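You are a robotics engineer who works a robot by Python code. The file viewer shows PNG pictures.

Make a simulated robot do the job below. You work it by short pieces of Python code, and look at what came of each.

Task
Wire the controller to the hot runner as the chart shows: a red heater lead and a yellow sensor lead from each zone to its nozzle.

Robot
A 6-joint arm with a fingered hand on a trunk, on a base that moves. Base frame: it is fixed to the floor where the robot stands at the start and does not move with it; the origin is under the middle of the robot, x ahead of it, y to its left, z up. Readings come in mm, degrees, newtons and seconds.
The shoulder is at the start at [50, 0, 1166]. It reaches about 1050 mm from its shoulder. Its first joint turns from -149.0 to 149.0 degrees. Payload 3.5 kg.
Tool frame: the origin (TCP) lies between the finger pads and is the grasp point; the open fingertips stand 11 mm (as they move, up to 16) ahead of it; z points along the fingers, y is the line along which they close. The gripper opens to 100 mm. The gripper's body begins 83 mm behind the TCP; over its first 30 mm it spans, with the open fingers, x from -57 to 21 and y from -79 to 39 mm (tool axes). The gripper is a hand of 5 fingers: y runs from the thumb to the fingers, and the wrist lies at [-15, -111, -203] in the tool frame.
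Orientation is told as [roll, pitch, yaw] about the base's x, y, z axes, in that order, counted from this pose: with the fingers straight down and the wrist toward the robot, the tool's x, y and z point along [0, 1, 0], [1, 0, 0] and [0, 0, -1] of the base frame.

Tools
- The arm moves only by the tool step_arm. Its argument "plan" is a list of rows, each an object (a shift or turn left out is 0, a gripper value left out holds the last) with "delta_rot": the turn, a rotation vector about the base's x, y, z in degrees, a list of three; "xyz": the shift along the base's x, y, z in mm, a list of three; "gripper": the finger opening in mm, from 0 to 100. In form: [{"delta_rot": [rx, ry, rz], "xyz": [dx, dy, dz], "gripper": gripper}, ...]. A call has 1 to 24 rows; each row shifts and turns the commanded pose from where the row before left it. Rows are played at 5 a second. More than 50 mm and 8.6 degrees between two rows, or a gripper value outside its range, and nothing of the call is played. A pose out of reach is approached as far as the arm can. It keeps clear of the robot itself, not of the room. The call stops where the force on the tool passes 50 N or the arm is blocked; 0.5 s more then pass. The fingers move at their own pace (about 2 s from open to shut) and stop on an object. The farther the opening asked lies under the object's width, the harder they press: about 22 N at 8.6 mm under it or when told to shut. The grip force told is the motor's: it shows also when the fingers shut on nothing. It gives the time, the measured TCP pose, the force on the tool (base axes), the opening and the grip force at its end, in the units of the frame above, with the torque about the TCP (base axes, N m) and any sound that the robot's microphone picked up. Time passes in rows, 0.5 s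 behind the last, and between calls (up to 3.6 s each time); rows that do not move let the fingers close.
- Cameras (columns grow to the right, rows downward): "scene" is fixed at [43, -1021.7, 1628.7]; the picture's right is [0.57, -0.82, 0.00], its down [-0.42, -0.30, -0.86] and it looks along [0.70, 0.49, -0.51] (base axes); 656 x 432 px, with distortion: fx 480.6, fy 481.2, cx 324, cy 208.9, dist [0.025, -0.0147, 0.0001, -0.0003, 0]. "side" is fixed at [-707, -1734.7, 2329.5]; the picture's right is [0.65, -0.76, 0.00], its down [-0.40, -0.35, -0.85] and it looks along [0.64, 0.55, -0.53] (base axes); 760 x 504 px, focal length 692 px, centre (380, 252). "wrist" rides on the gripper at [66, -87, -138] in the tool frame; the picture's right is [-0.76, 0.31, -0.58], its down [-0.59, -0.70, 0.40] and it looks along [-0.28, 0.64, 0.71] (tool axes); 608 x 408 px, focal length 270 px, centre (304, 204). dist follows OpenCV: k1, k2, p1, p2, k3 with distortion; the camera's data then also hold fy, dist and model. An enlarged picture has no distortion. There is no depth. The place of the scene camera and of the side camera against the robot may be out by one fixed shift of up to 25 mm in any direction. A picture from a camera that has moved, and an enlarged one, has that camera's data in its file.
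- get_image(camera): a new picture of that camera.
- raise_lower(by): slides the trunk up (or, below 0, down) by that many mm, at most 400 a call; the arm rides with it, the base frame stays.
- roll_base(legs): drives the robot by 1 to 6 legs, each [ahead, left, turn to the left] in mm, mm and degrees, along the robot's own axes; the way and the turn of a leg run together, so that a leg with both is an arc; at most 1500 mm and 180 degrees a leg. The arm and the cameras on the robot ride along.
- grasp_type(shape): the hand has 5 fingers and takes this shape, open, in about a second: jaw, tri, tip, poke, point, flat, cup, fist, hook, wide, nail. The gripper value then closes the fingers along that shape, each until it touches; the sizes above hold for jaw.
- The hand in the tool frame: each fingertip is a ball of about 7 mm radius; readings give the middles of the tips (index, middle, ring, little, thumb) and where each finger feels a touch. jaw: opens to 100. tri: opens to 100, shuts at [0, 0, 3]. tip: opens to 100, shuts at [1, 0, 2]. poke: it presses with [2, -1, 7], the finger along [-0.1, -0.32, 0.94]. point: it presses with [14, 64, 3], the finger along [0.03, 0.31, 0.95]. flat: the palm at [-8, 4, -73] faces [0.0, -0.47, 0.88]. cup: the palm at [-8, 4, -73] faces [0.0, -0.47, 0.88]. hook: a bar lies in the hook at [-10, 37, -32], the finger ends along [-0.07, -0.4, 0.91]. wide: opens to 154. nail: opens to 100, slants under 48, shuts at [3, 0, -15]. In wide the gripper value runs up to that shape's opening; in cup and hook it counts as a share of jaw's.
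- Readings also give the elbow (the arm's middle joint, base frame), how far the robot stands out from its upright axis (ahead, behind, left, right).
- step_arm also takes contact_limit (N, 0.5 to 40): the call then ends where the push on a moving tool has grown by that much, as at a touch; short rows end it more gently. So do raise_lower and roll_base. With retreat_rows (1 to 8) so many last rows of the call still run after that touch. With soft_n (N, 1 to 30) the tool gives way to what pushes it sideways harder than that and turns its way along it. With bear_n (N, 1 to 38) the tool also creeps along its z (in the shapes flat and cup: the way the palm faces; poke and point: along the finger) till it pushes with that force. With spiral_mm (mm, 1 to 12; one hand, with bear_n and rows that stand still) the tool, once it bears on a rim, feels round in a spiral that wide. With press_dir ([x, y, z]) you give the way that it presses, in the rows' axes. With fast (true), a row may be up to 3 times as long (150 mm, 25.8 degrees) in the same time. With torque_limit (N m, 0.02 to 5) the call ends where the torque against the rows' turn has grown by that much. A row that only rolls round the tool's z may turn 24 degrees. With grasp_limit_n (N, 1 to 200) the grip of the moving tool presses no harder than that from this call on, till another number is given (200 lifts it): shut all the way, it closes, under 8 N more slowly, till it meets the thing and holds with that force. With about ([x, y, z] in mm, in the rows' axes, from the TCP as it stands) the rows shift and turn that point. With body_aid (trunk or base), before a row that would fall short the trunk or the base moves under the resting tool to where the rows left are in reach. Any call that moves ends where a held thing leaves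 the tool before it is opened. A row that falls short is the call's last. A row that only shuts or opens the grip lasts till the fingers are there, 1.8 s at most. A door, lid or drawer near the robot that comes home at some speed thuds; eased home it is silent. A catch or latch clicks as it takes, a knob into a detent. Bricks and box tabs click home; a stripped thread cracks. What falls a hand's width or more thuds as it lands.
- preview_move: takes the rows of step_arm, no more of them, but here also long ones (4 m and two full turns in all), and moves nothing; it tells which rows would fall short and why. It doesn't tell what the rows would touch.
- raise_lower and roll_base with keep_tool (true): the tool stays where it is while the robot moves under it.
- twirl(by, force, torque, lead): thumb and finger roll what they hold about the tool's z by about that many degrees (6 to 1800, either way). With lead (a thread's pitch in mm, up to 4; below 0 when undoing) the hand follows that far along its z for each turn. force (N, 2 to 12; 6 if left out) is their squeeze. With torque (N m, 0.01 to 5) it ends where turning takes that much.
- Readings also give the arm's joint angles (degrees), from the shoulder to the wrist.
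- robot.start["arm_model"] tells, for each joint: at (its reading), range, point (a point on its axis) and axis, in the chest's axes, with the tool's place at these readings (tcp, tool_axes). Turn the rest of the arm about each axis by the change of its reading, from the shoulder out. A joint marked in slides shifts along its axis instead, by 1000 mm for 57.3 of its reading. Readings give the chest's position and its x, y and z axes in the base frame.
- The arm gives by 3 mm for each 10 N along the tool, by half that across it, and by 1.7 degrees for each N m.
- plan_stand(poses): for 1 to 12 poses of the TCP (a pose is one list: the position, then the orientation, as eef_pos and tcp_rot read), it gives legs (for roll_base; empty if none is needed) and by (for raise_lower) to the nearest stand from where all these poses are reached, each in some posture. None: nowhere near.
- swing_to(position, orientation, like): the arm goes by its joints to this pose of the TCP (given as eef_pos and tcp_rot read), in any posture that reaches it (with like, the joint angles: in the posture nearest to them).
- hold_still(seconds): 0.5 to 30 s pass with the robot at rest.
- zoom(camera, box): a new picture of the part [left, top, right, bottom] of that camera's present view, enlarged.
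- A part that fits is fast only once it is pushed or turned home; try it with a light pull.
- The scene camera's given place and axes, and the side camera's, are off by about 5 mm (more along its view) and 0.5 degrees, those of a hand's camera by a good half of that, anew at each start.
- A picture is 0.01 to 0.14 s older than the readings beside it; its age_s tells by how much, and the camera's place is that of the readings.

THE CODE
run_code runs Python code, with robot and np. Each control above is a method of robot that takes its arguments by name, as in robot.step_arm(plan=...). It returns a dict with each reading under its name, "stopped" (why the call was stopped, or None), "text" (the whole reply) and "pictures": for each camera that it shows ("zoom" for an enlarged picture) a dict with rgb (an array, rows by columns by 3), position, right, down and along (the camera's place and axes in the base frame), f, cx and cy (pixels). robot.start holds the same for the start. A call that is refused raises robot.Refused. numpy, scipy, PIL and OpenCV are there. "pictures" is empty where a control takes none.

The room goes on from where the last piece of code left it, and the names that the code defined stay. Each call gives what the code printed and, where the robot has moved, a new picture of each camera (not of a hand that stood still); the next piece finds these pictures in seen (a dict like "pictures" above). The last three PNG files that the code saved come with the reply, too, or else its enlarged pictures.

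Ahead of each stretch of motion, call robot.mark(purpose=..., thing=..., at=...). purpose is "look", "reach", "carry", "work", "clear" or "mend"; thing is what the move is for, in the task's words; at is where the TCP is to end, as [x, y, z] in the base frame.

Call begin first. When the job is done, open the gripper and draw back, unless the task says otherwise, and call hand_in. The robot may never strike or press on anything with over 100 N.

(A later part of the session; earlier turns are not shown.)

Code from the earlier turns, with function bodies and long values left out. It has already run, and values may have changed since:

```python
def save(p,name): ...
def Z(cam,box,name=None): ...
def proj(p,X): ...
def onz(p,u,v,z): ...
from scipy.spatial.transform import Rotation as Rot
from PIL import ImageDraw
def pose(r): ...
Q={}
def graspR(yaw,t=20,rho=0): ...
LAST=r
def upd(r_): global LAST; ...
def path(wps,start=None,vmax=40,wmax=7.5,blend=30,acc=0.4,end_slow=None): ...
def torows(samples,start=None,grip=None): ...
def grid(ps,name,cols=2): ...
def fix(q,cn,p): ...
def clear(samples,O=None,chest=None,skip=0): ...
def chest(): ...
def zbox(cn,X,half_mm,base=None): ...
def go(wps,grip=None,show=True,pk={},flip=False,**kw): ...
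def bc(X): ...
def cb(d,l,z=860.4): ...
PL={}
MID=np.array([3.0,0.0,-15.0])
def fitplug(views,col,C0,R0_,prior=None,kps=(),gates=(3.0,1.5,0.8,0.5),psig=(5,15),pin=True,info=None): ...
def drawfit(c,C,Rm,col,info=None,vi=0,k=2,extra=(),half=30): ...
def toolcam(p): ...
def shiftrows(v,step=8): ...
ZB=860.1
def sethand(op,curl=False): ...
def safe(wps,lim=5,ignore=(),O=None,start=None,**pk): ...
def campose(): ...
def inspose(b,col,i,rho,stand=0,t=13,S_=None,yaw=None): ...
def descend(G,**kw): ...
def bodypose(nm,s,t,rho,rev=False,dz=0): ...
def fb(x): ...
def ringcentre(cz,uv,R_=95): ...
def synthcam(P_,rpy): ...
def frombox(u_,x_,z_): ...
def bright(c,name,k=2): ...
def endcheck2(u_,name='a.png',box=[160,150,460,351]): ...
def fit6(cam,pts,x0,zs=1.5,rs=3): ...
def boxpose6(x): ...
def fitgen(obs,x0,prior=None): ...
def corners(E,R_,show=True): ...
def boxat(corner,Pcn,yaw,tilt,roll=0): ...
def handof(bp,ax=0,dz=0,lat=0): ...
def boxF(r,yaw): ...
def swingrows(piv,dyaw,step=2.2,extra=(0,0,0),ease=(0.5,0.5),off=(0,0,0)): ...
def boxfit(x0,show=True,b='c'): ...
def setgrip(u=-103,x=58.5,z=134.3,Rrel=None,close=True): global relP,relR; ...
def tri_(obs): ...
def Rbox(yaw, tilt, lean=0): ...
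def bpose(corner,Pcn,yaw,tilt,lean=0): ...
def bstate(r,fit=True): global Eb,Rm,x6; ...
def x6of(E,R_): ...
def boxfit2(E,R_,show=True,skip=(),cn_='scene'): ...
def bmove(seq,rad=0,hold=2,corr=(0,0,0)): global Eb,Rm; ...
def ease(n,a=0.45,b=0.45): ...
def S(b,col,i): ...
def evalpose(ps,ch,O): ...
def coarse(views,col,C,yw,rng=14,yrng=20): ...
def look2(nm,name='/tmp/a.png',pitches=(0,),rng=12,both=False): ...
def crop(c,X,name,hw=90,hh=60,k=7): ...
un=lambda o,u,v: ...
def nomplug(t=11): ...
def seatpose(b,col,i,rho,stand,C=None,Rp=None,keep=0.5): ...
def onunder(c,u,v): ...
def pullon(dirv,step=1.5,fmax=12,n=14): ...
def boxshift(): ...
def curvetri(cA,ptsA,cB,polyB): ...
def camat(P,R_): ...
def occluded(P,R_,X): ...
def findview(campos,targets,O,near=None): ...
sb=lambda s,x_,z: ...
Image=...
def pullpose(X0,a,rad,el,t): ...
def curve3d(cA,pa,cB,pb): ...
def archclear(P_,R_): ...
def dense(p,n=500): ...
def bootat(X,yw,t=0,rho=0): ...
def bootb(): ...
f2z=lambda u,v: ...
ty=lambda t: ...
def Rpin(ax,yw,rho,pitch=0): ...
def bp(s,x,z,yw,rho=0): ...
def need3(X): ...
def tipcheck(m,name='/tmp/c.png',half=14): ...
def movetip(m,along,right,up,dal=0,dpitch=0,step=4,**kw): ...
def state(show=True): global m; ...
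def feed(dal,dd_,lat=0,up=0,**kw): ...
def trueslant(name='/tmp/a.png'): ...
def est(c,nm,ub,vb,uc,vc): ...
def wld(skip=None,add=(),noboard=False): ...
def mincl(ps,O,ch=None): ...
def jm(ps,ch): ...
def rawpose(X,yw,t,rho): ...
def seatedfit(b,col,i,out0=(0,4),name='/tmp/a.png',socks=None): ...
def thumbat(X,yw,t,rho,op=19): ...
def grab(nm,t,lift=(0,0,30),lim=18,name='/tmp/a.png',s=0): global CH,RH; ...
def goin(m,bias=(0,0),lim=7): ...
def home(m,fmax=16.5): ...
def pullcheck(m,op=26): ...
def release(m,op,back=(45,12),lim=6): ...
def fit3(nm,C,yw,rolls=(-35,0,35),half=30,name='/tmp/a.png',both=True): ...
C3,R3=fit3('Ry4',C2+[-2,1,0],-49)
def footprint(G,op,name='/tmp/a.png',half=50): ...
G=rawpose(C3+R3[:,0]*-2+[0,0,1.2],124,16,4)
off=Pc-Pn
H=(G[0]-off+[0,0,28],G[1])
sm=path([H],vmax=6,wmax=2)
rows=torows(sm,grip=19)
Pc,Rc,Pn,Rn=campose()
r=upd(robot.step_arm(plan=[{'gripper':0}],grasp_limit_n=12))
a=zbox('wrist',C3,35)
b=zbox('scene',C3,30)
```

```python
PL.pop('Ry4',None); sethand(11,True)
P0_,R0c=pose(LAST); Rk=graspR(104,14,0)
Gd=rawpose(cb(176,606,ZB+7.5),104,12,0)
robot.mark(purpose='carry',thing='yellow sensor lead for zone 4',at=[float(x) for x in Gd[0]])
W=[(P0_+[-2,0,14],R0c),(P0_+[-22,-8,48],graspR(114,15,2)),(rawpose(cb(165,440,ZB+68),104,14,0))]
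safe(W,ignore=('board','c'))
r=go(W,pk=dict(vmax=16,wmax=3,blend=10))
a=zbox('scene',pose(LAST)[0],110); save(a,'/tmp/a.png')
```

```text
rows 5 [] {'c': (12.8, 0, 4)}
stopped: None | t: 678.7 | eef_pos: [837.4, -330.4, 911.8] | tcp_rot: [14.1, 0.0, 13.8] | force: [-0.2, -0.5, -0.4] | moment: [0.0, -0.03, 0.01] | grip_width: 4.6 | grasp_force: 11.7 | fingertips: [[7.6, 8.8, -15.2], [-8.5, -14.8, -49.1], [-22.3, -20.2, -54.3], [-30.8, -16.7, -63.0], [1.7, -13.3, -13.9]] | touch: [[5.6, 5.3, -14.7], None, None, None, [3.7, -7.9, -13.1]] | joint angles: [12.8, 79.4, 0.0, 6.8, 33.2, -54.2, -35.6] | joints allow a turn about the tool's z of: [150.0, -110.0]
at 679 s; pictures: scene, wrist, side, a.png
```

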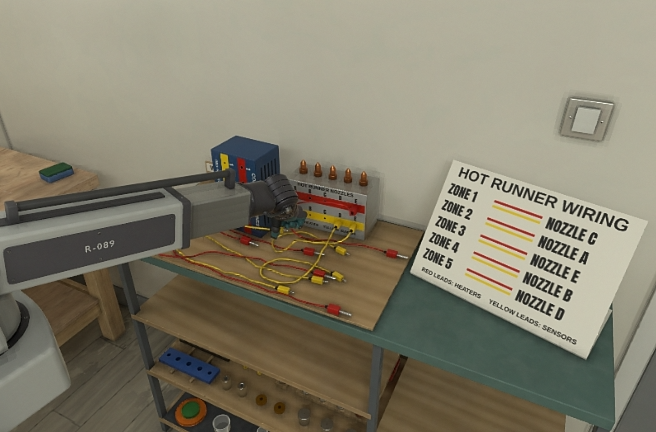

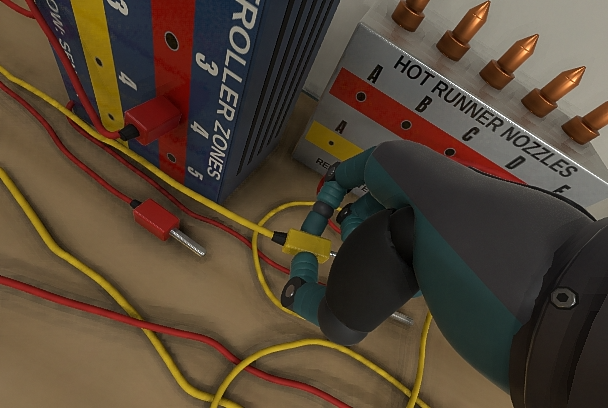

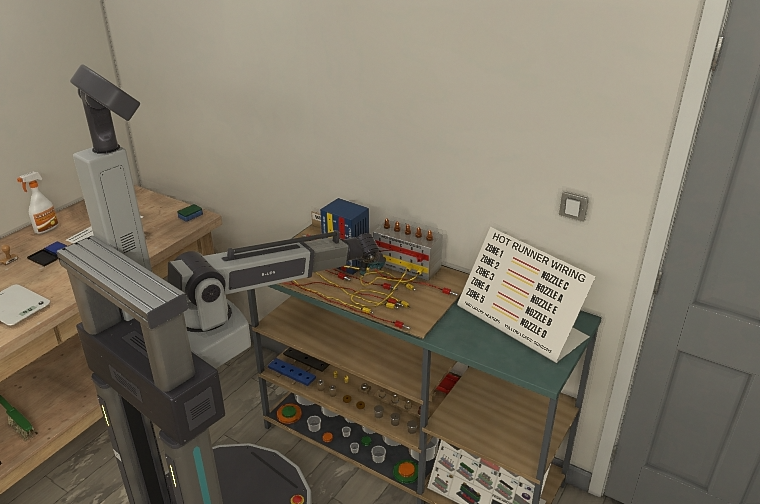

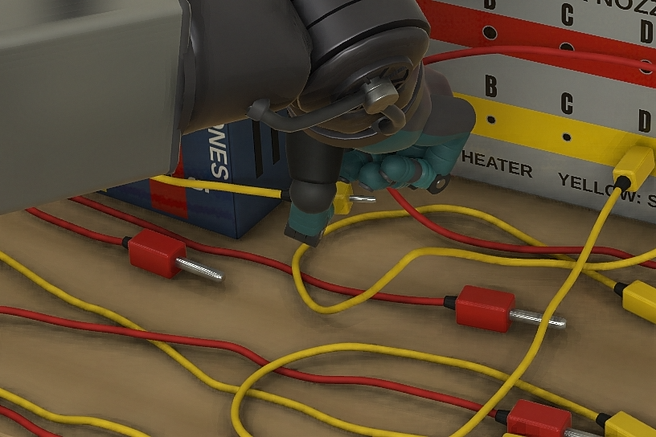

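```python
W=[rawpose(cb(160,520,ZB+68),104,14,0)]
r=go(W,pk=dict(vmax=16,wmax=3),contact_limit=5)
c_=fix(Q,'scene',Z('scene',[130,150,430,350])); Image.fromarray(np.asarray(c_['rgb'])).resize((1312,874),Image.LANCZOS).save('/tmp/a.png')
```

```text
stopped: None | t: 683.3 | eef_pos: [846.6, -411.7, 911.9] | tcp_rot: [14.0, 0.0, 13.9] | force: [0.6, 0.4, -1.0] | moment: [0.03, -0.02, -0.02] | grip_width: 4.6 | grasp_force: 11.8 | fingertips: [[7.6, 8.8, -15.2], [-8.5, -14.8, -49.1], [-22.3, -20.2, -54.3], [-30.8, -16.7, -63.0], [1.7, -13.3, -13.9]] | touch: [[5.8, 4.7, -15.0], None, None, None, [3.9, -7.8, -12.6]] | joint angles: [19.9, 80.0, 0.0, 8.5, 35.6, -58.7, -42.2] | joints allow a turn about the tool's z of: [160.0, -100.0]
at 684 s; pictures: scene, wrist, side, a.png
```

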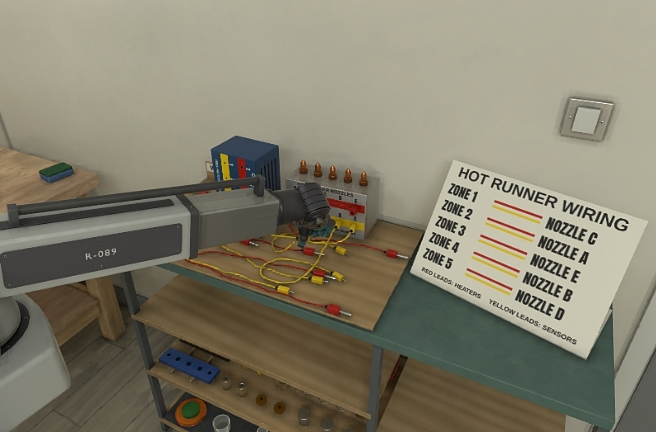

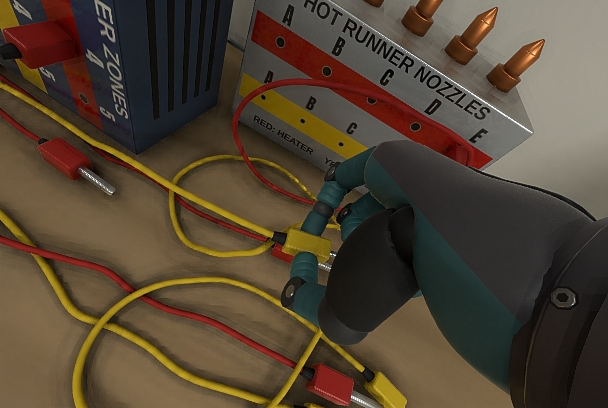

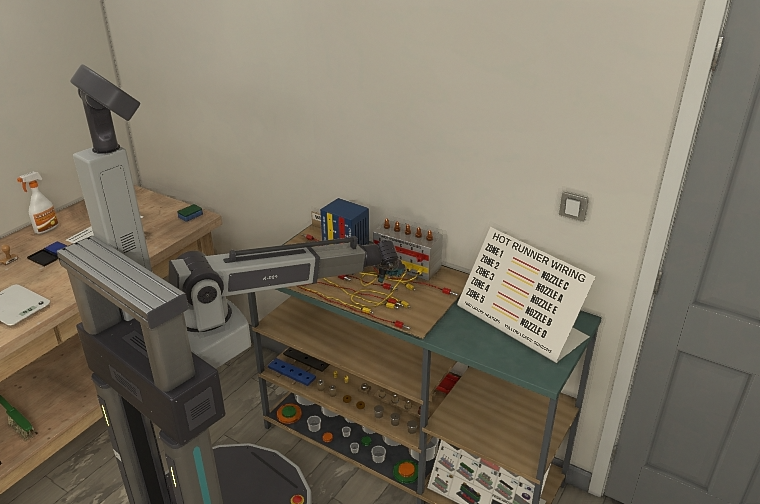

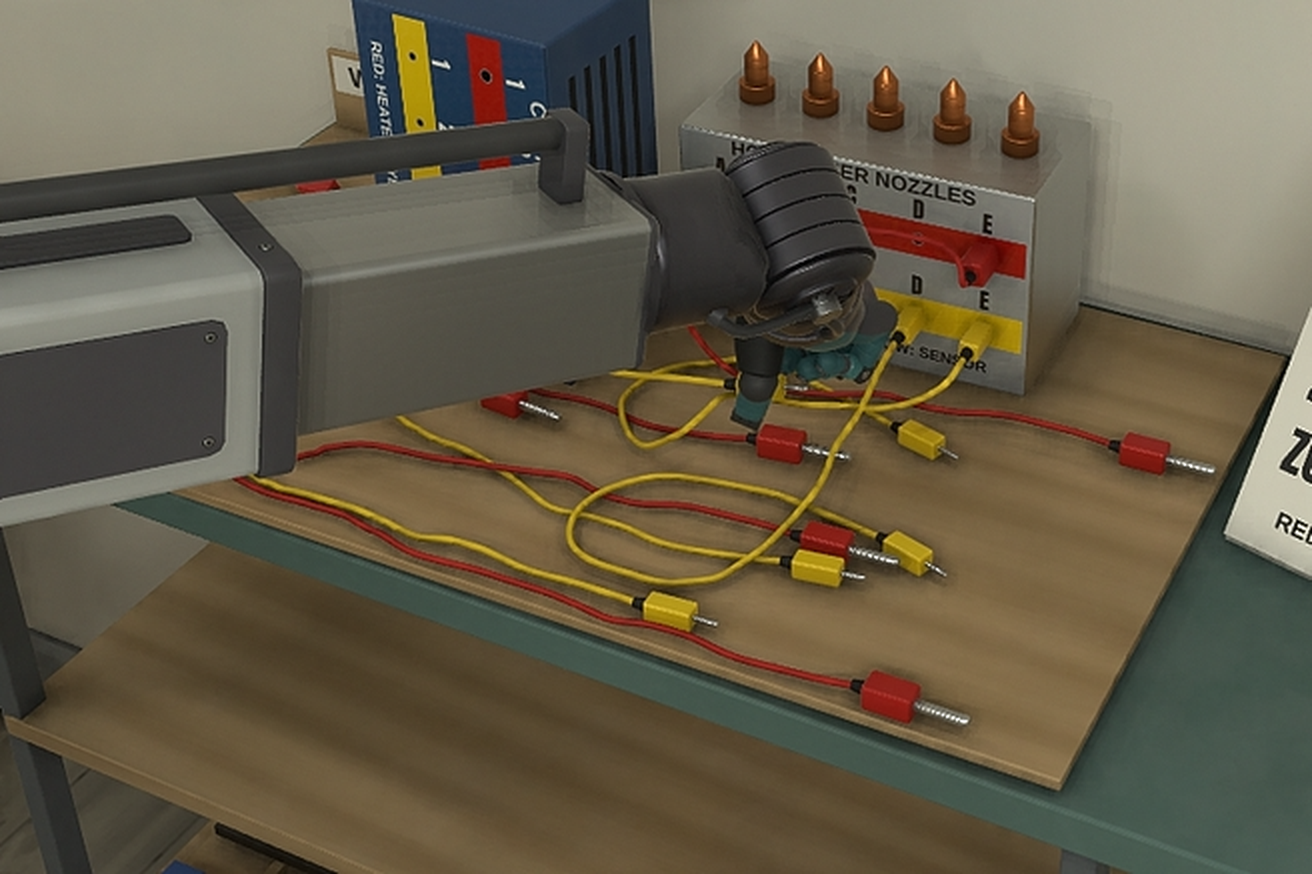

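```python
cs=fix(Q,'side',zbox('side',cb(200,60,865),130)); im=Image.fromarray(np.asarray(cs['rgb'])).resize((1140,756),Image.LANCZOS); dr=ImageDraw.Draw(im)
for d_ in (100,200,300):
    for l_ in (0,100,200):
        u,v=proj(cs,cb(d_,l_))*1.5; dr.ellipse([u-2,v-2,u+2,v+2],fill=(0,255,0)); dr.text((u+3,v),f'{d_},{l_}',fill=(0,255,0))
im.save('/tmp/a.png')
```

```text
at 684 s; pictures: a.png
```

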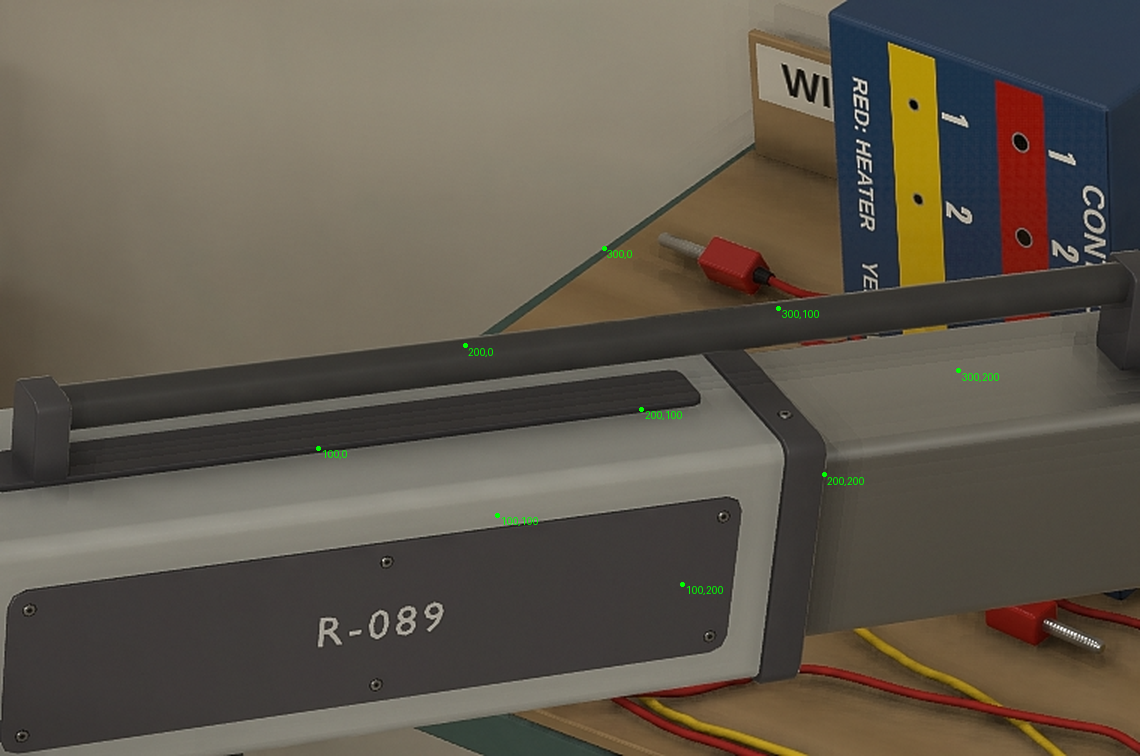

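```python
Rr0=Rot.from_euler('z',165,degrees=True).as_matrix()@Rot.from_euler('y',10,degrees=True).as_matrix()
print(Rr0.round(2))
w0=robot.get_image(camera='wrist')['pictures']['wrist']; ct=toolcam(w0); u,v=proj(ct,np.array([4.7,-1.5,-13.8])); a=Z('wrist',[int(u)-68,int(v)-46,int(u)+68,int(v)+46]); ca=toolcam(a)
best=None
for yw in (155,168,180):
  for p in (0,14):
    inf={}; C_,R_,n=fitplug([ca],'y',np.array([4.7,-1.5,-13.8]),Rot.from_euler('z',yw,degrees=True).as_matrix()@Rot.from_euler('y',p,degrees=True).as_matrix(),psig=(2,10),info=inf,gates=(3,2,1,0.6)); print(yw,p,C_.round(1),R_[:,0].round(2),R_[:,1].round(2),n,round(inf['cost'],1))
    if best is None or inf['cost']-0.3*n[0][0]<best[0]: best=(inf['cost']-0.3*n[0][0],C_,R_,inf)
_,C_,R_,inf=best; grid([drawfit(ca,C_,R_,'y',inf,k=1,half=36),np.asarray(a['rgb'])],'/tmp/a.png')
P0_,R0c=pose(LAST); print('world axis',R0c@R_[:,0],'y',R0c@R_[:,1])
```

```text
[[-0.9 -0.3 -0.2]
 [ 0.2 -1.   0. ]
 [-0.2  0.   1. ]]
155 0 [  1.3   0.5 -10.5] [-0.9  0.1 -0.4] [-0.1 -1.   0. ] [(388, 8)] 38.6
155 14 [  1.3   0.5 -10.5] [-0.9  0.1 -0.4] [-0.1 -1.   0. ] [(388, 8)] 36.3
168 0 [  1.3   0.5 -10.5] [-0.9  0.1 -0.4] [-0.1 -1.   0. ] [(388, 8)] 37.2
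168 14 [  1.3   0.5 -10.5] [-0.9  0.1 -0.4] [-0.1 -1.   0. ] [(387, 8)] 34.6
180 0 [  1.3   0.5 -10.5] [-0.9  0.1 -0.4] [-0.1 -1.   0. ] [(388, 8)] 37.4
180 14 [  1.3   0.4 -10.5] [-0.9  0.1 -0.4] [-0.1 -1.   0. ] [(387, 8)] 34.8
world axis [ 0.4 -0.9  0.1] y [-0.9 -0.4 -0. ]
at 684 s; pictures: a.png
```

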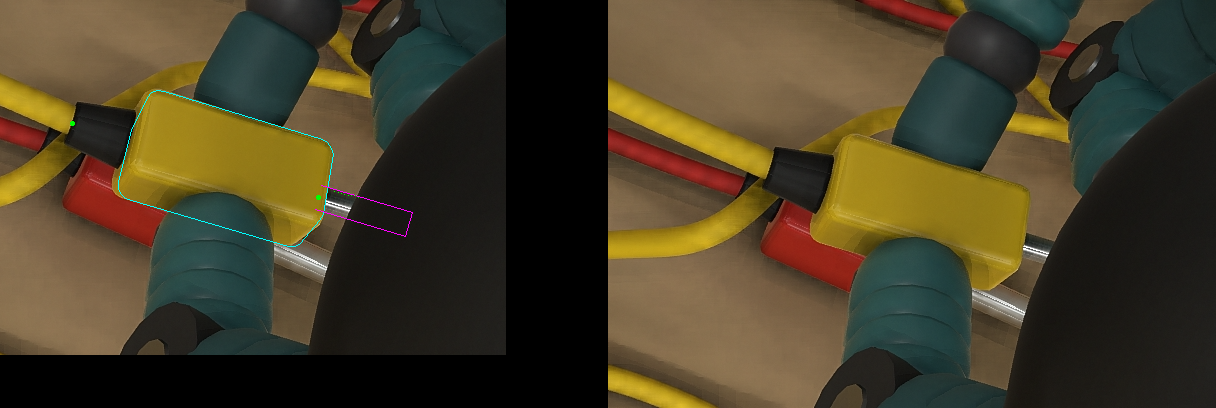

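```python
Rk=graspR(124,13,0); X=cb(54,402,ZB+6.8); Gd=(X-Rk@np.array([3,-1,-13.2]),Rk)
robot.mark(purpose='carry',thing='yellow sensor lead for nozzle B',at=[float(x) for x in Gd[0]])
W=[(Gd[0]+[22,-18,48],graspR(120,13,0)),(Gd[0]+[0,0,16],Rk),(Gd[0]+[0,0,7],Rk)]
safe(W,ignore=('board',))
r=go(W,pk=dict(vmax=28,wmax=5,blend=12))
r=upd(robot.step_arm(plan=shiftrows([0,0,-9],3),contact_limit=2)); print(r['eef_pos'],r['force'],r.get('touch'),r['stopped'])
a=zbox('wrist',X,45); b=zbox('scene',X,45); grid([a,b],'/tmp/a.png')
```

```text
rows 7 [] {'board': (8.4, 5, 3)}
stopped: None | t: 685.7 | eef_pos: [722.8, -310.2, 861.8] | tcp_rot: [13.2, 0.1, 34.5] | force: [0.6, -0.1, -0.6] | moment: [-0.01, 0.03, 0.0] | grip_width: 4.6 | grasp_force: 12.0 | fingertips: [[7.5, 9.1, -15.9], [-8.5, -14.8, -49.1], [-22.3, -20.2, -54.3], [-30.8, -16.7, -63.0], [1.7, -13.3, -13.9]] | touch: [[6.2, 5.6, -14.7], None, None, None, [4.6, -8.0, -13.0]] | joint angles: [15.1, 72.9, 0.0, 3.3, 40.6, -62.0, -61.2] | joints allow a turn about the tool's z of: [180.0, -100.0]
[724.3, -309.7, 853.8] [-0.5, 0.1, 0.5] [[5.8, 5.1, -15.3], None, None, None, [4.1, -8.1, -13.0]] stopped in row 3: the force on the tool changed by as much as was asked; the commanded pose now lies on the row's line, as far along as the tool got
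at 687 s; pictures: scene, wrist, side, a.png
```

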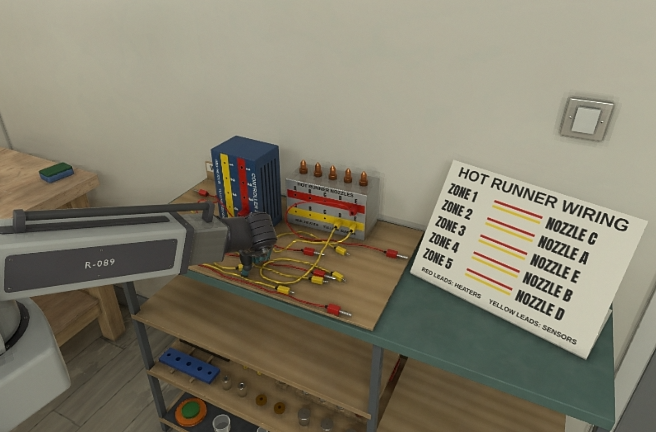

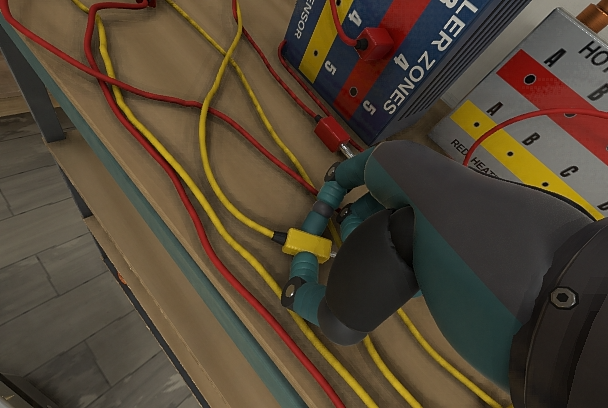

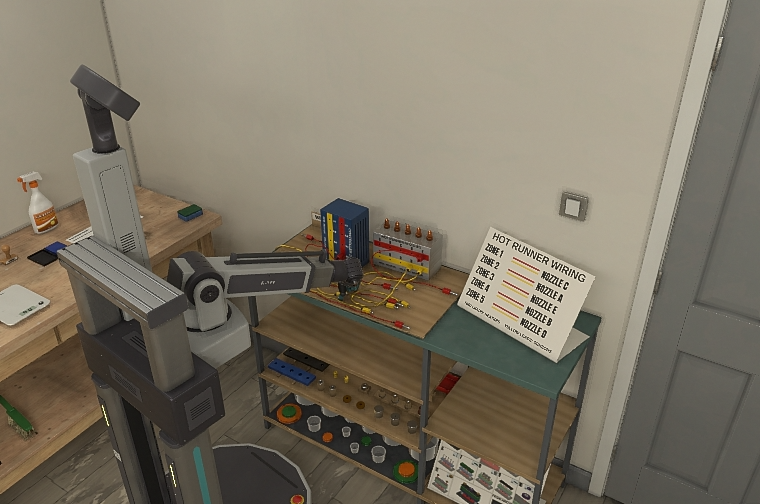

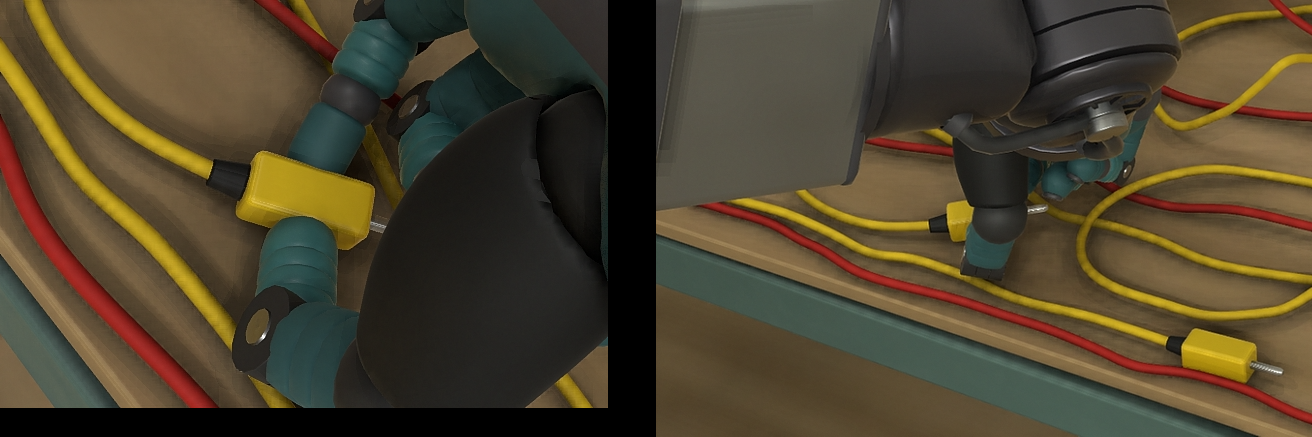

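```python
r=upd(robot.step_arm(plan=[{'gripper':20}])); sethand(20); print(r['grip_width'],r['force'],r.get('touch'))
PL['Ry4']=(X,-47.0)
G=bodypose('Ry4',-2,12,0); H=(G[0]+[0,0,26],G[1]); P0_,R0c=pose(LAST)
W=[(P0_+[0,0,26],R0c),(P0_+[42,0,48],graspR(95,10,0)),(P0_+[30,-8,50],graspR(30,8,0)),(H[0]+[0,0,10],graspR(-35,12,0)),H]
safe(W,ignore=('board','Ry4'),wmax=8.4)
robot.mark(purpose='reach',thing='yellow sensor lead for nozzle B',at=[float(x) for x in G[0]])
r=go(W,pk=dict(vmax=30,wmax=8.4,blend=12),show=False)
C2,y2,Rp=look2('Ry4')
```

```text
20.8 [0.6, 0.2, 0.0] None
rows 23 [] {}
stopped: stopped in row 7: the held thing left the tool; the commanded pose is now the measured one | t: 690.4 | eef_pos: [762.0, -311.3, 900.8] | tcp_rot: [10.2, -0.5, 7.1] | force: [0.4, -0.6, 0.2] | moment: [0.01, 0.0, 0.01] | grip_width: 19.2 | grasp_force: 0.0 | fingertips: [[3.4, 16.6, -13.7], [-7.6, -12.9, -33.5], [-22.5, -16.8, -41.2], [-33.2, -14.0, -49.2], [3.2, -17.2, -15.5]] | joint angles: [10.1, 76.5, 0.0, 1.5, 26.4, -45.0, -27.3] | joints allow a turn about the tool's z of: [160.0, -130.0] | stopped in row 7: the held thing left the tool; the commanded pose is now the measured one
Traceback (most recent call last):
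  File "code340", line 7, in <module>
    r=go(W,pk=dict(vmax=30,wmax=8.4,blend=12),show=False)
  File "code38", line 18, in go
    if r_['stopped'] and ('contact_limit' not in kw or 'left the tool' in r_['stopped']): raise RuntimeError('stopped')
                                                                                          ^^^^^^^^^^^^^^^^^^^^^^^^^^^^^
RuntimeError: stopped
at 691 s; pictures: scene, wrist, side
```

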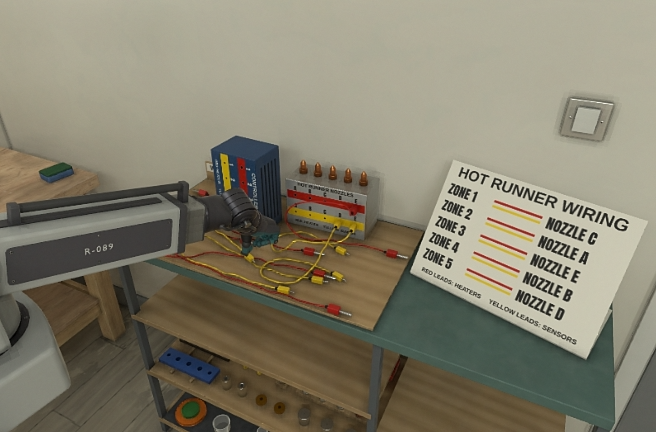

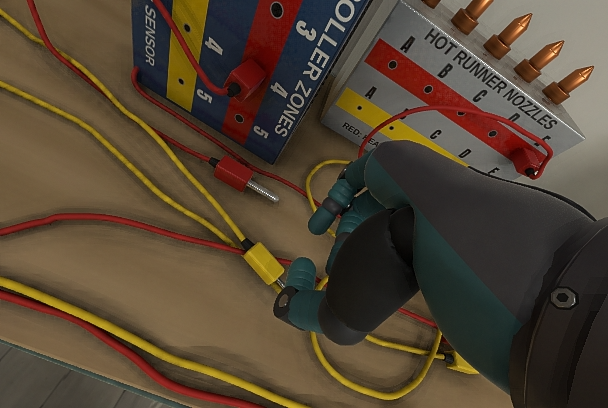

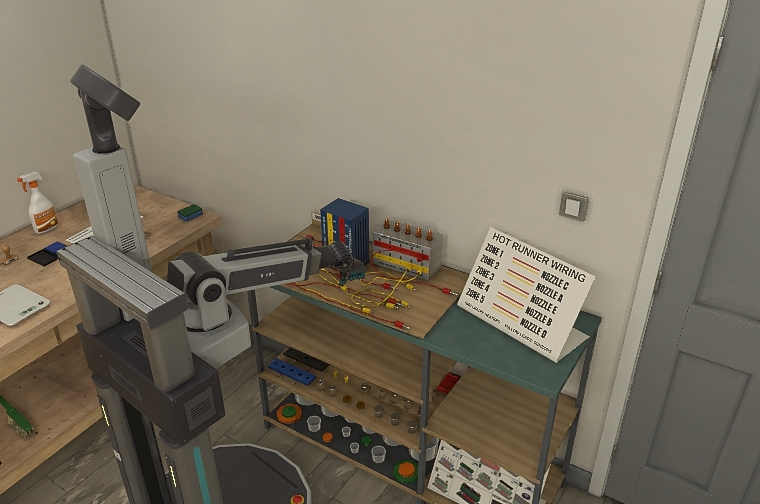

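```python
cw=fix(Q,'wrist',robot.get_image(camera='wrist')['pictures']['wrist']); X=onz(cw,264,263,868); X2=onz(cw,247,243,868); yw=np.degrees(np.arctan2(*(X-X2)[1::-1])); print(X,bc(X),yw)
C3,R3=fit3('Ry4',X,yw,rolls=(-20,0,20)); print(C3,bc(C3),R3.round(2))
a=zbox('wrist',X,55); b=zbox('scene',X,45); grid([a,b],'/tmp/b.png')
```

```text
[ 757.1 -299.1  868. ] [ 89.5 395. ] -105.74612181170201
-20 [ 753.8 -298.5  873.9] [  -1.1 -103.7   -2.1] [(443, 14), (58, 17)] 28.2
0 [ 753.8 -298.5  874. ] [  -1.1 -103.7   -2. ] [(443, 14), (57, 17)] 27.1
20 [ 753.7 -298.5  874. ] [  -1.1 -103.7   -1.9] [(443, 14), (57, 17)] 28.6
[ 753.8 -298.5  874. ] [ 86.3 393.8] [[-0.2  1.   0. ]
 [-1.  -0.2 -0. ]
 [-0.  -0.   1. ]]
at 691 s; pictures: a.png, b.png
```

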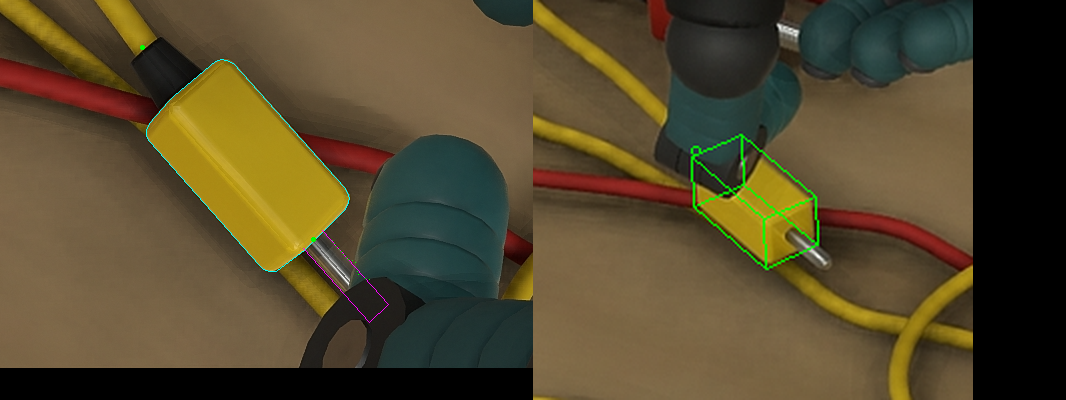

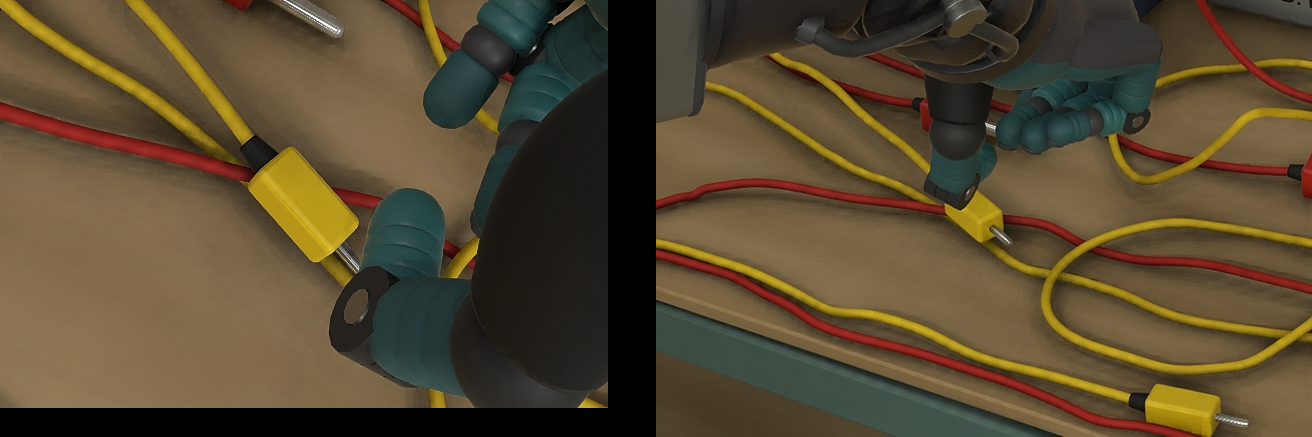

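```python
PL['Ry4']=(C3,-103.7); sethand(24)
for ch in (chest()[0],chest()[0]+[0,90,0],chest()[0]+[0,160,0]):
  print(ch)
  for yw in (-84,-90,-96,-102):
    for t in (8,):
      for rho in (10,16,22):
        G=rawpose(C3+R3[:,0]*-2,yw,t,rho); e=evalpose([G],ch,wld('Ry4'))
        if e[0]>-2: print('  ',yw,t,rho,e)
sethand(11,True)
for ch in (chest()[0],chest()[0]+[0,90,0],chest()[0]+[0,160,0]):
  for t in (6,10):
   for rho in (18,22,26):
    ps=[inspose('h','y',1,rho,s_,t=t) for s_ in (45,0)]; print(ch[1].round(),t,rho,evalpose(ps,ch,wld('Ry4')))
```

```text
[ 121.2 -289.7 1213.3]
   -90 8 16 (-1, np.float64(9.1), -25, (-18.9, 'c', 15), array([  -5., -100., -173.]))
   -90 8 22 (0, np.float64(8.7), -19, (-0.3, 'board', 3), array([  -5.,  -94., -172.]))
   -96 8 10 (4, np.float64(7.6), -31, (-42.1, 'c', 15), array([  -3., -106., -168.]))
   -96 8 16 (5, np.float64(8.8), -25, (-22.5, 'c', 15), array([  -3., -100., -167.]))
   -96 8 22 (5, np.float64(8.9), -19, (-1.0, 'c', 15), array([  -4.,  -94., -167.]))
   -102 8 10 (9, np.float64(7.4), -31, (-37.7, 'c', 15), array([   0., -106., -163.]))
   -102 8 16 (10, np.float64(8.7), -25, (-24.4, 'c', 15), array([  -1., -101., -162.]))
   -102 8 22 (11, np.float64(9.1), -19, (-4.6, 'c', 15), array([  -2.,  -95., -161.]))
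[ 121.2 -199.7 1213.3]
   -84 8 10 (-1, np.float64(8.0), 11, (-35.9, 'c', 15), array([ -11., -104.,  173.]))
   -102 8 10 (1, np.float64(7.2), -31, (-37.7, 'c', 15), array([  -4., -106., -171.]))
   -102 8 16 (2, np.float64(8.5), -25, (-24.4, 'c', 15), array([  -4., -100., -170.]))
   -102 8 22 (3, np.float64(9.2), -19, (-4.6, 'c', 15), array([  -5.,  -94., -169.]))
[ 121.2 -129.7 1213.3]
   -84 8 10 (5, np.float64(7.6), 12, (-35.9, 'c', 15), array([ -14., -103.,  167.]))
   -84 8 16 (4, np.float64(8.8), 18, (-14.5, 'c', 15), array([-12., -97., 168.]))
   -84 8 22 (4, np.float64(9.0), 24, (-0.3, 'board', 3), array([-11., -91., 168.]))
   -90 8 10 (-1, np.float64(7.2), 11, (-40.1, 'c', 15), array([ -11., -104.,  173.]))
   -90 8 16 (-1, np.float64(8.5), 17, (-18.9, 'c', 15), array([-10., -98., 173.]))
-290.0 6 18 (41, np.float64(3.9), 41, (-2.6, 'nozzles', 16), array([-18., -74.,  84.]))
-290.0 6 22 (40, np.float64(3.8), 40, (-0.1, 'nozzles', 16), array([-14., -75.,  82.]))
-290.0 6 26 (39, np.float64(3.6), 39, (1.6, 'nozzles', 16), array([-10., -76.,  81.]))
-290.0 10 18 (44, np.float64(4.7), 44, (-1.8, 'c', 15), array([-18., -71.,  87.]))
-290.0 10 22 (44, np.float64(4.5), 44, (7.5, 'nozzles', 16), array([-14., -71.,  85.]))
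-290.0 10 26 (43, np.float64(4.3), 43, (8.2, 'h', 3), array([ -9., -72.,  83.]))
-200.0 6 18 (43, np.float64(3.6), 43, (-2.6, 'nozzles', 16), array([-17., -72.,  77.]))
-200.0 6 22 (42, np.float64(3.3), 42, (-0.1, 'nozzles', 16), array([-13., -73.,  75.]))
-200.0 6 26 (40, np.float64(3.0), 40, (1.6, 'nozzles', 16), array([ -9., -75.,  74.]))
-200.0 10 18 (44, np.float64(4.3), 46, (-1.8, 'c', 15), array([-17., -69.,  79.]))
-200.0 10 22 (44, np.float64(4.0), 45, (7.5, 'nozzles', 16), array([-12., -70.,  77.]))
-200.0 10 26 (44, np.float64(3.7), 44, (8.2, 'h', 3), array([ -8., -71.,  75.]))
-130.0 6 18 (44, np.float64(2.9), 44, (-2.6, 'c', 17), array([-16., -71.,  72.]))
-130.0 6 22 (43, np.float64(2.5), 43, (-0.1, 'nozzles', 16), array([-12., -72.,  70.]))
-130.0 6 26 (41, np.float64(2.2), 41, (1.6, 'nozzles', 16), array([ -8., -74.,  68.]))
-130.0 10 18 (44, np.float64(3.5), 48, (-3.8, 'c', 17), array([-15., -67.,  74.]))
-130.0 10 22 (44, np.float64(3.2), 46, (7.5, 'nozzles', 16), array([-11., -69.,  72.]))
-130.0 10 26 (44, np.float64(2.9), 44, (8.2, 'h', 3), array([ -7., -71.,  70.]))
at 691 s; pictures: none, as the robot has not moved
```

```python
sethand(22)
G=rawpose(C3+R3[:,0]*-1+[0,0,-0.5],78,2,0); print(evalpose([G],chest()[0],wld('Ry4')))
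robot.mark(purpose='mend',thing='yellow sensor lead for nozzle B',at=[float(x) for x in G[0]])
Pc,Rc,Pn,Rn=campose(); off=Pc-Pn
r=go([(G[0]-off+[0,0,24],G[1])],grip=23,pk=dict(vmax=14,wmax=6),show=False)
r=descend(G,contact_limit=5)
Pc,Rc,Pn,Rn=campose(); print('err',(Pc-G[0]).round(1))
a=zbox('wrist',C3,35); b=zbox('scene',C3,30); grid([a,b],'/tmp/a.png')
```

```text
(34, np.float64(0.7), 80, (6.2, 'board', 3), array([ -9., -35.,  17.]))
down [751.2, -298.3, 858.5] [0.6, -0.4, -0.6] None None
err [-2.1  0.2 -0.7]
at 694 s; pictures: scene, wrist, side, a.png
```

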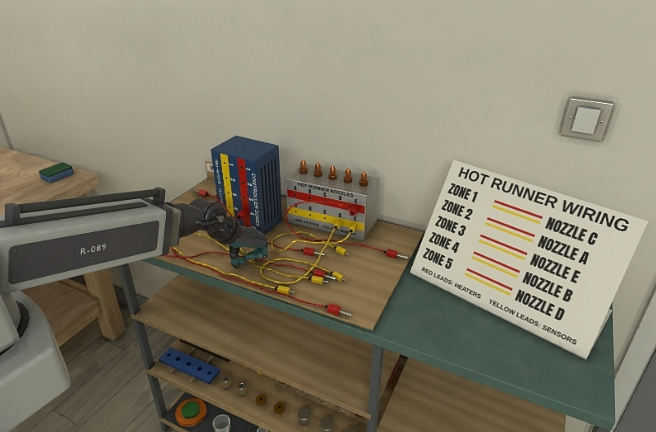

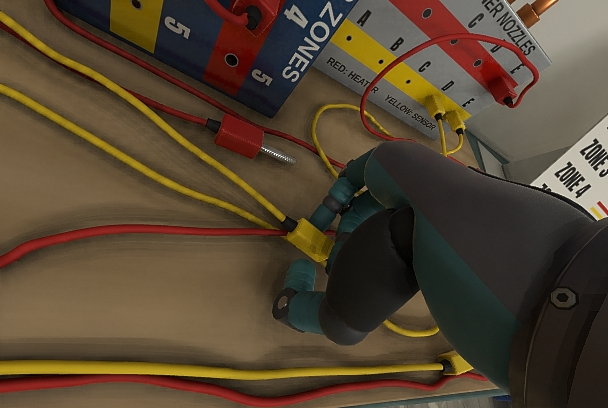

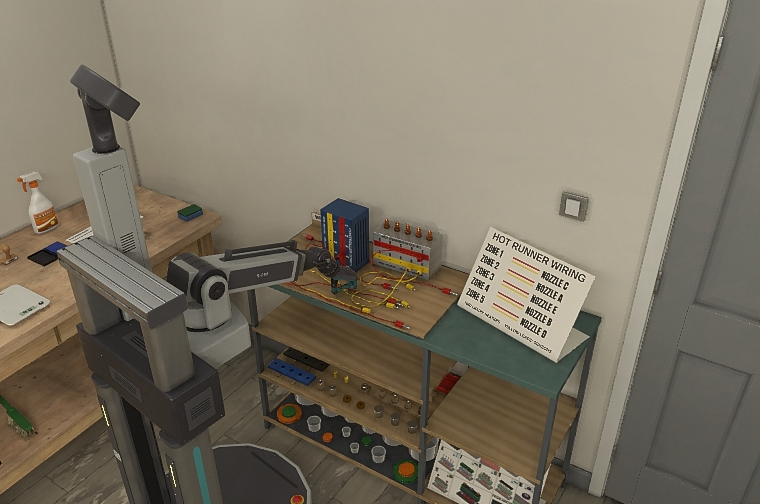

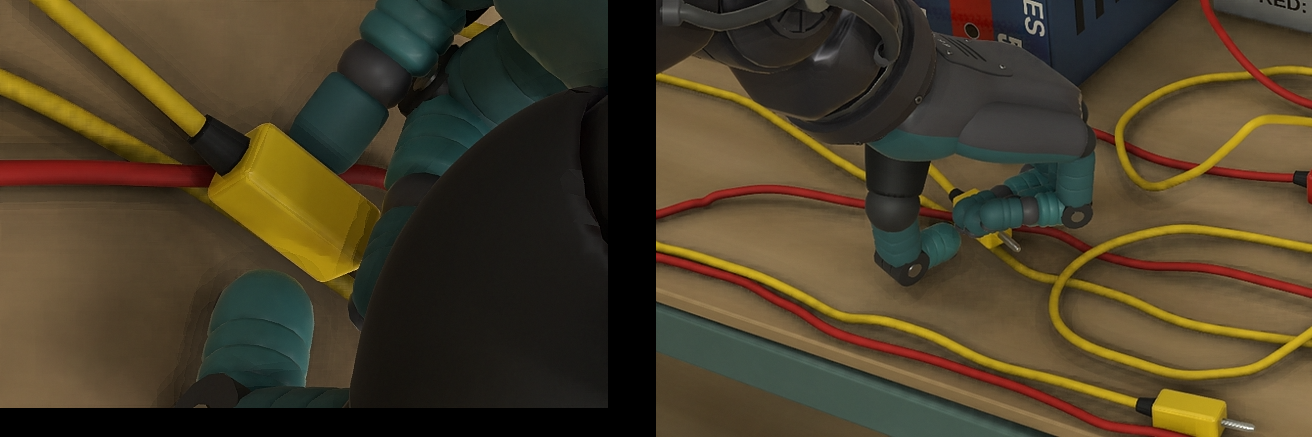

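```python
r=upd(robot.step_arm(plan=[{'xyz':[2,0,0.3]},{'gripper':0}],grasp_limit_n=12)); print(r['grip_width'],r['force'],r.get('touch'),r['fingertips'])
tt=r.get('touch'); assert tt and tt[0] and tt[4] and 9.5<tt[0][1]-tt[4][1]<16
PL.pop('Ry4',None); sethand(11,True); P0_,R0c=pose(LAST)
Rk=graspR(136,2,0); X=cb(55,400,ZB+6.8); Gd=(X-Rk@np.array([3,-1.5,-14.5]),Rk)
W=[(P0_+[0,0,12],R0c),(Gd[0]+[8,0,20],graspR(125,2,0)),(Gd[0]+[0,0,7],Rk)]
safe(W,ignore=('board',))
r=go(W,pk=dict(vmax=20,wmax=7,blend=8),show=False)
r=upd(robot.step_arm(plan=shiftrows([0,0,-9],3),contact_limit=2)); print(r['eef_pos'],r['force'],r.get('touch'),r['stopped'])
a=zbox('wrist',X,45); b=zbox('scene',X,45); grid([a,b],'/tmp/a.png')
```

```text
5.7 [0.5, 0.2, 0.4] [[7.7, 5.4, -15.2], None, None, None, [4.9, -7.4, -13.1]] [[9.2, 9.3, -13.8], [-8.2, -15.1, -38.7], [-23.0, -17.7, -47.4], [-31.5, -17.0, -56.0], [1.9, -13.4, -14.7]]
rows 10 [] {'board': (7.1, 8, 3)}
[728.3, -309.0, 851.7] [0.5, 0.4, -0.4] [[5.3, 6.6, -14.6], None, None, None, [4.0, -7.5, -14.0]] stopped in row 3: the force on the tool changed by as much as was asked; the commanded pose now lies on the row's line, as far along as the tool got
at 701 s; pictures: scene, wrist, side, a.png
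```

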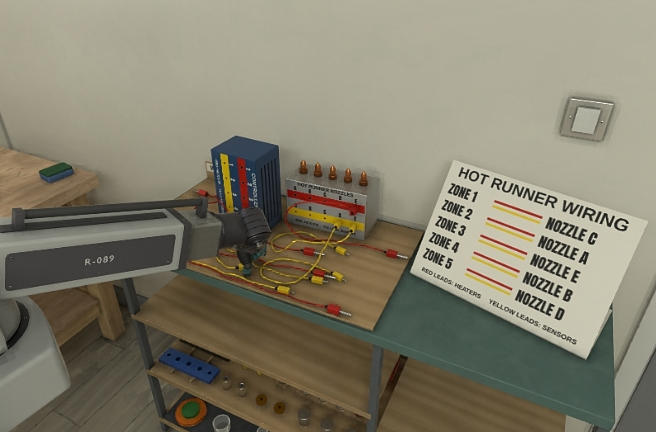

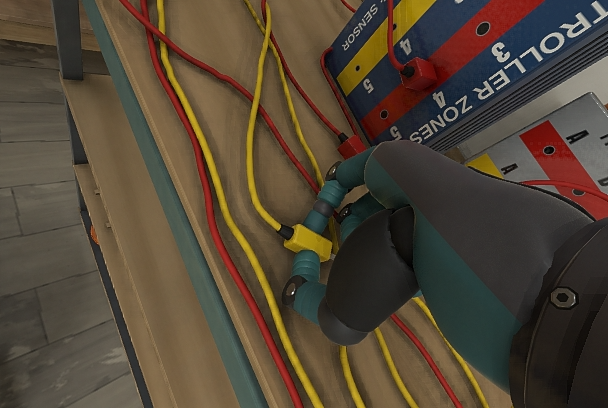

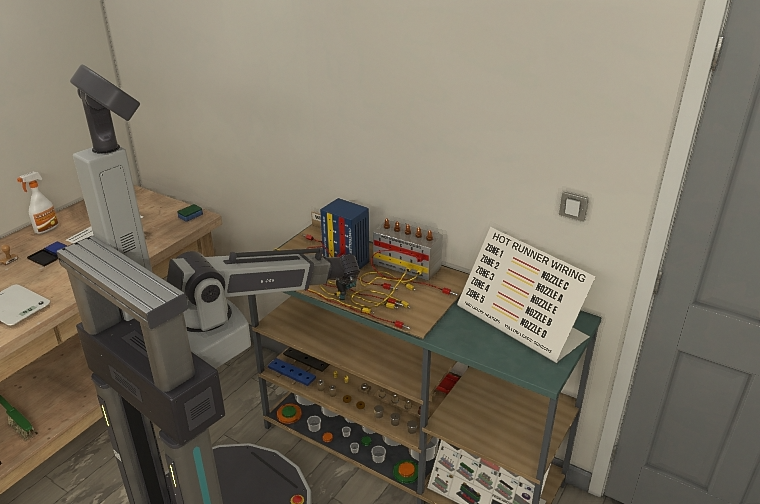

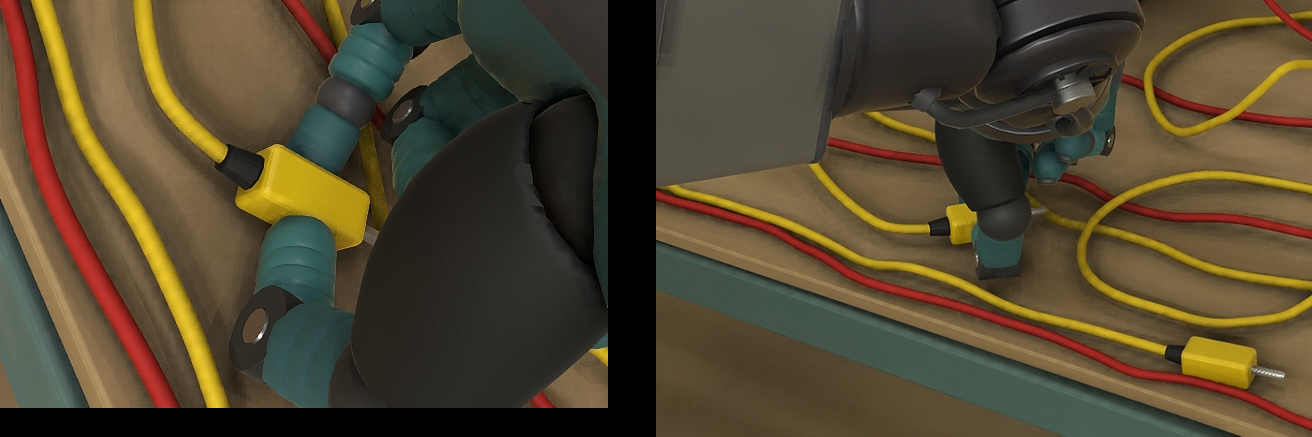

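```python
r=upd(robot.step_arm(plan=[{'gripper':34}])); sethand(34); print(r['grip_width'],r['force'],r.get('touch'))
a=zbox('wrist',X,45); b=zbox('scene',X,45); grid([a,b],'/tmp/a.png')
```

```text
36.5 [0.3, 0.8, -0.6] None
at 703 s; pictures: scene, wrist, side, a.png
```

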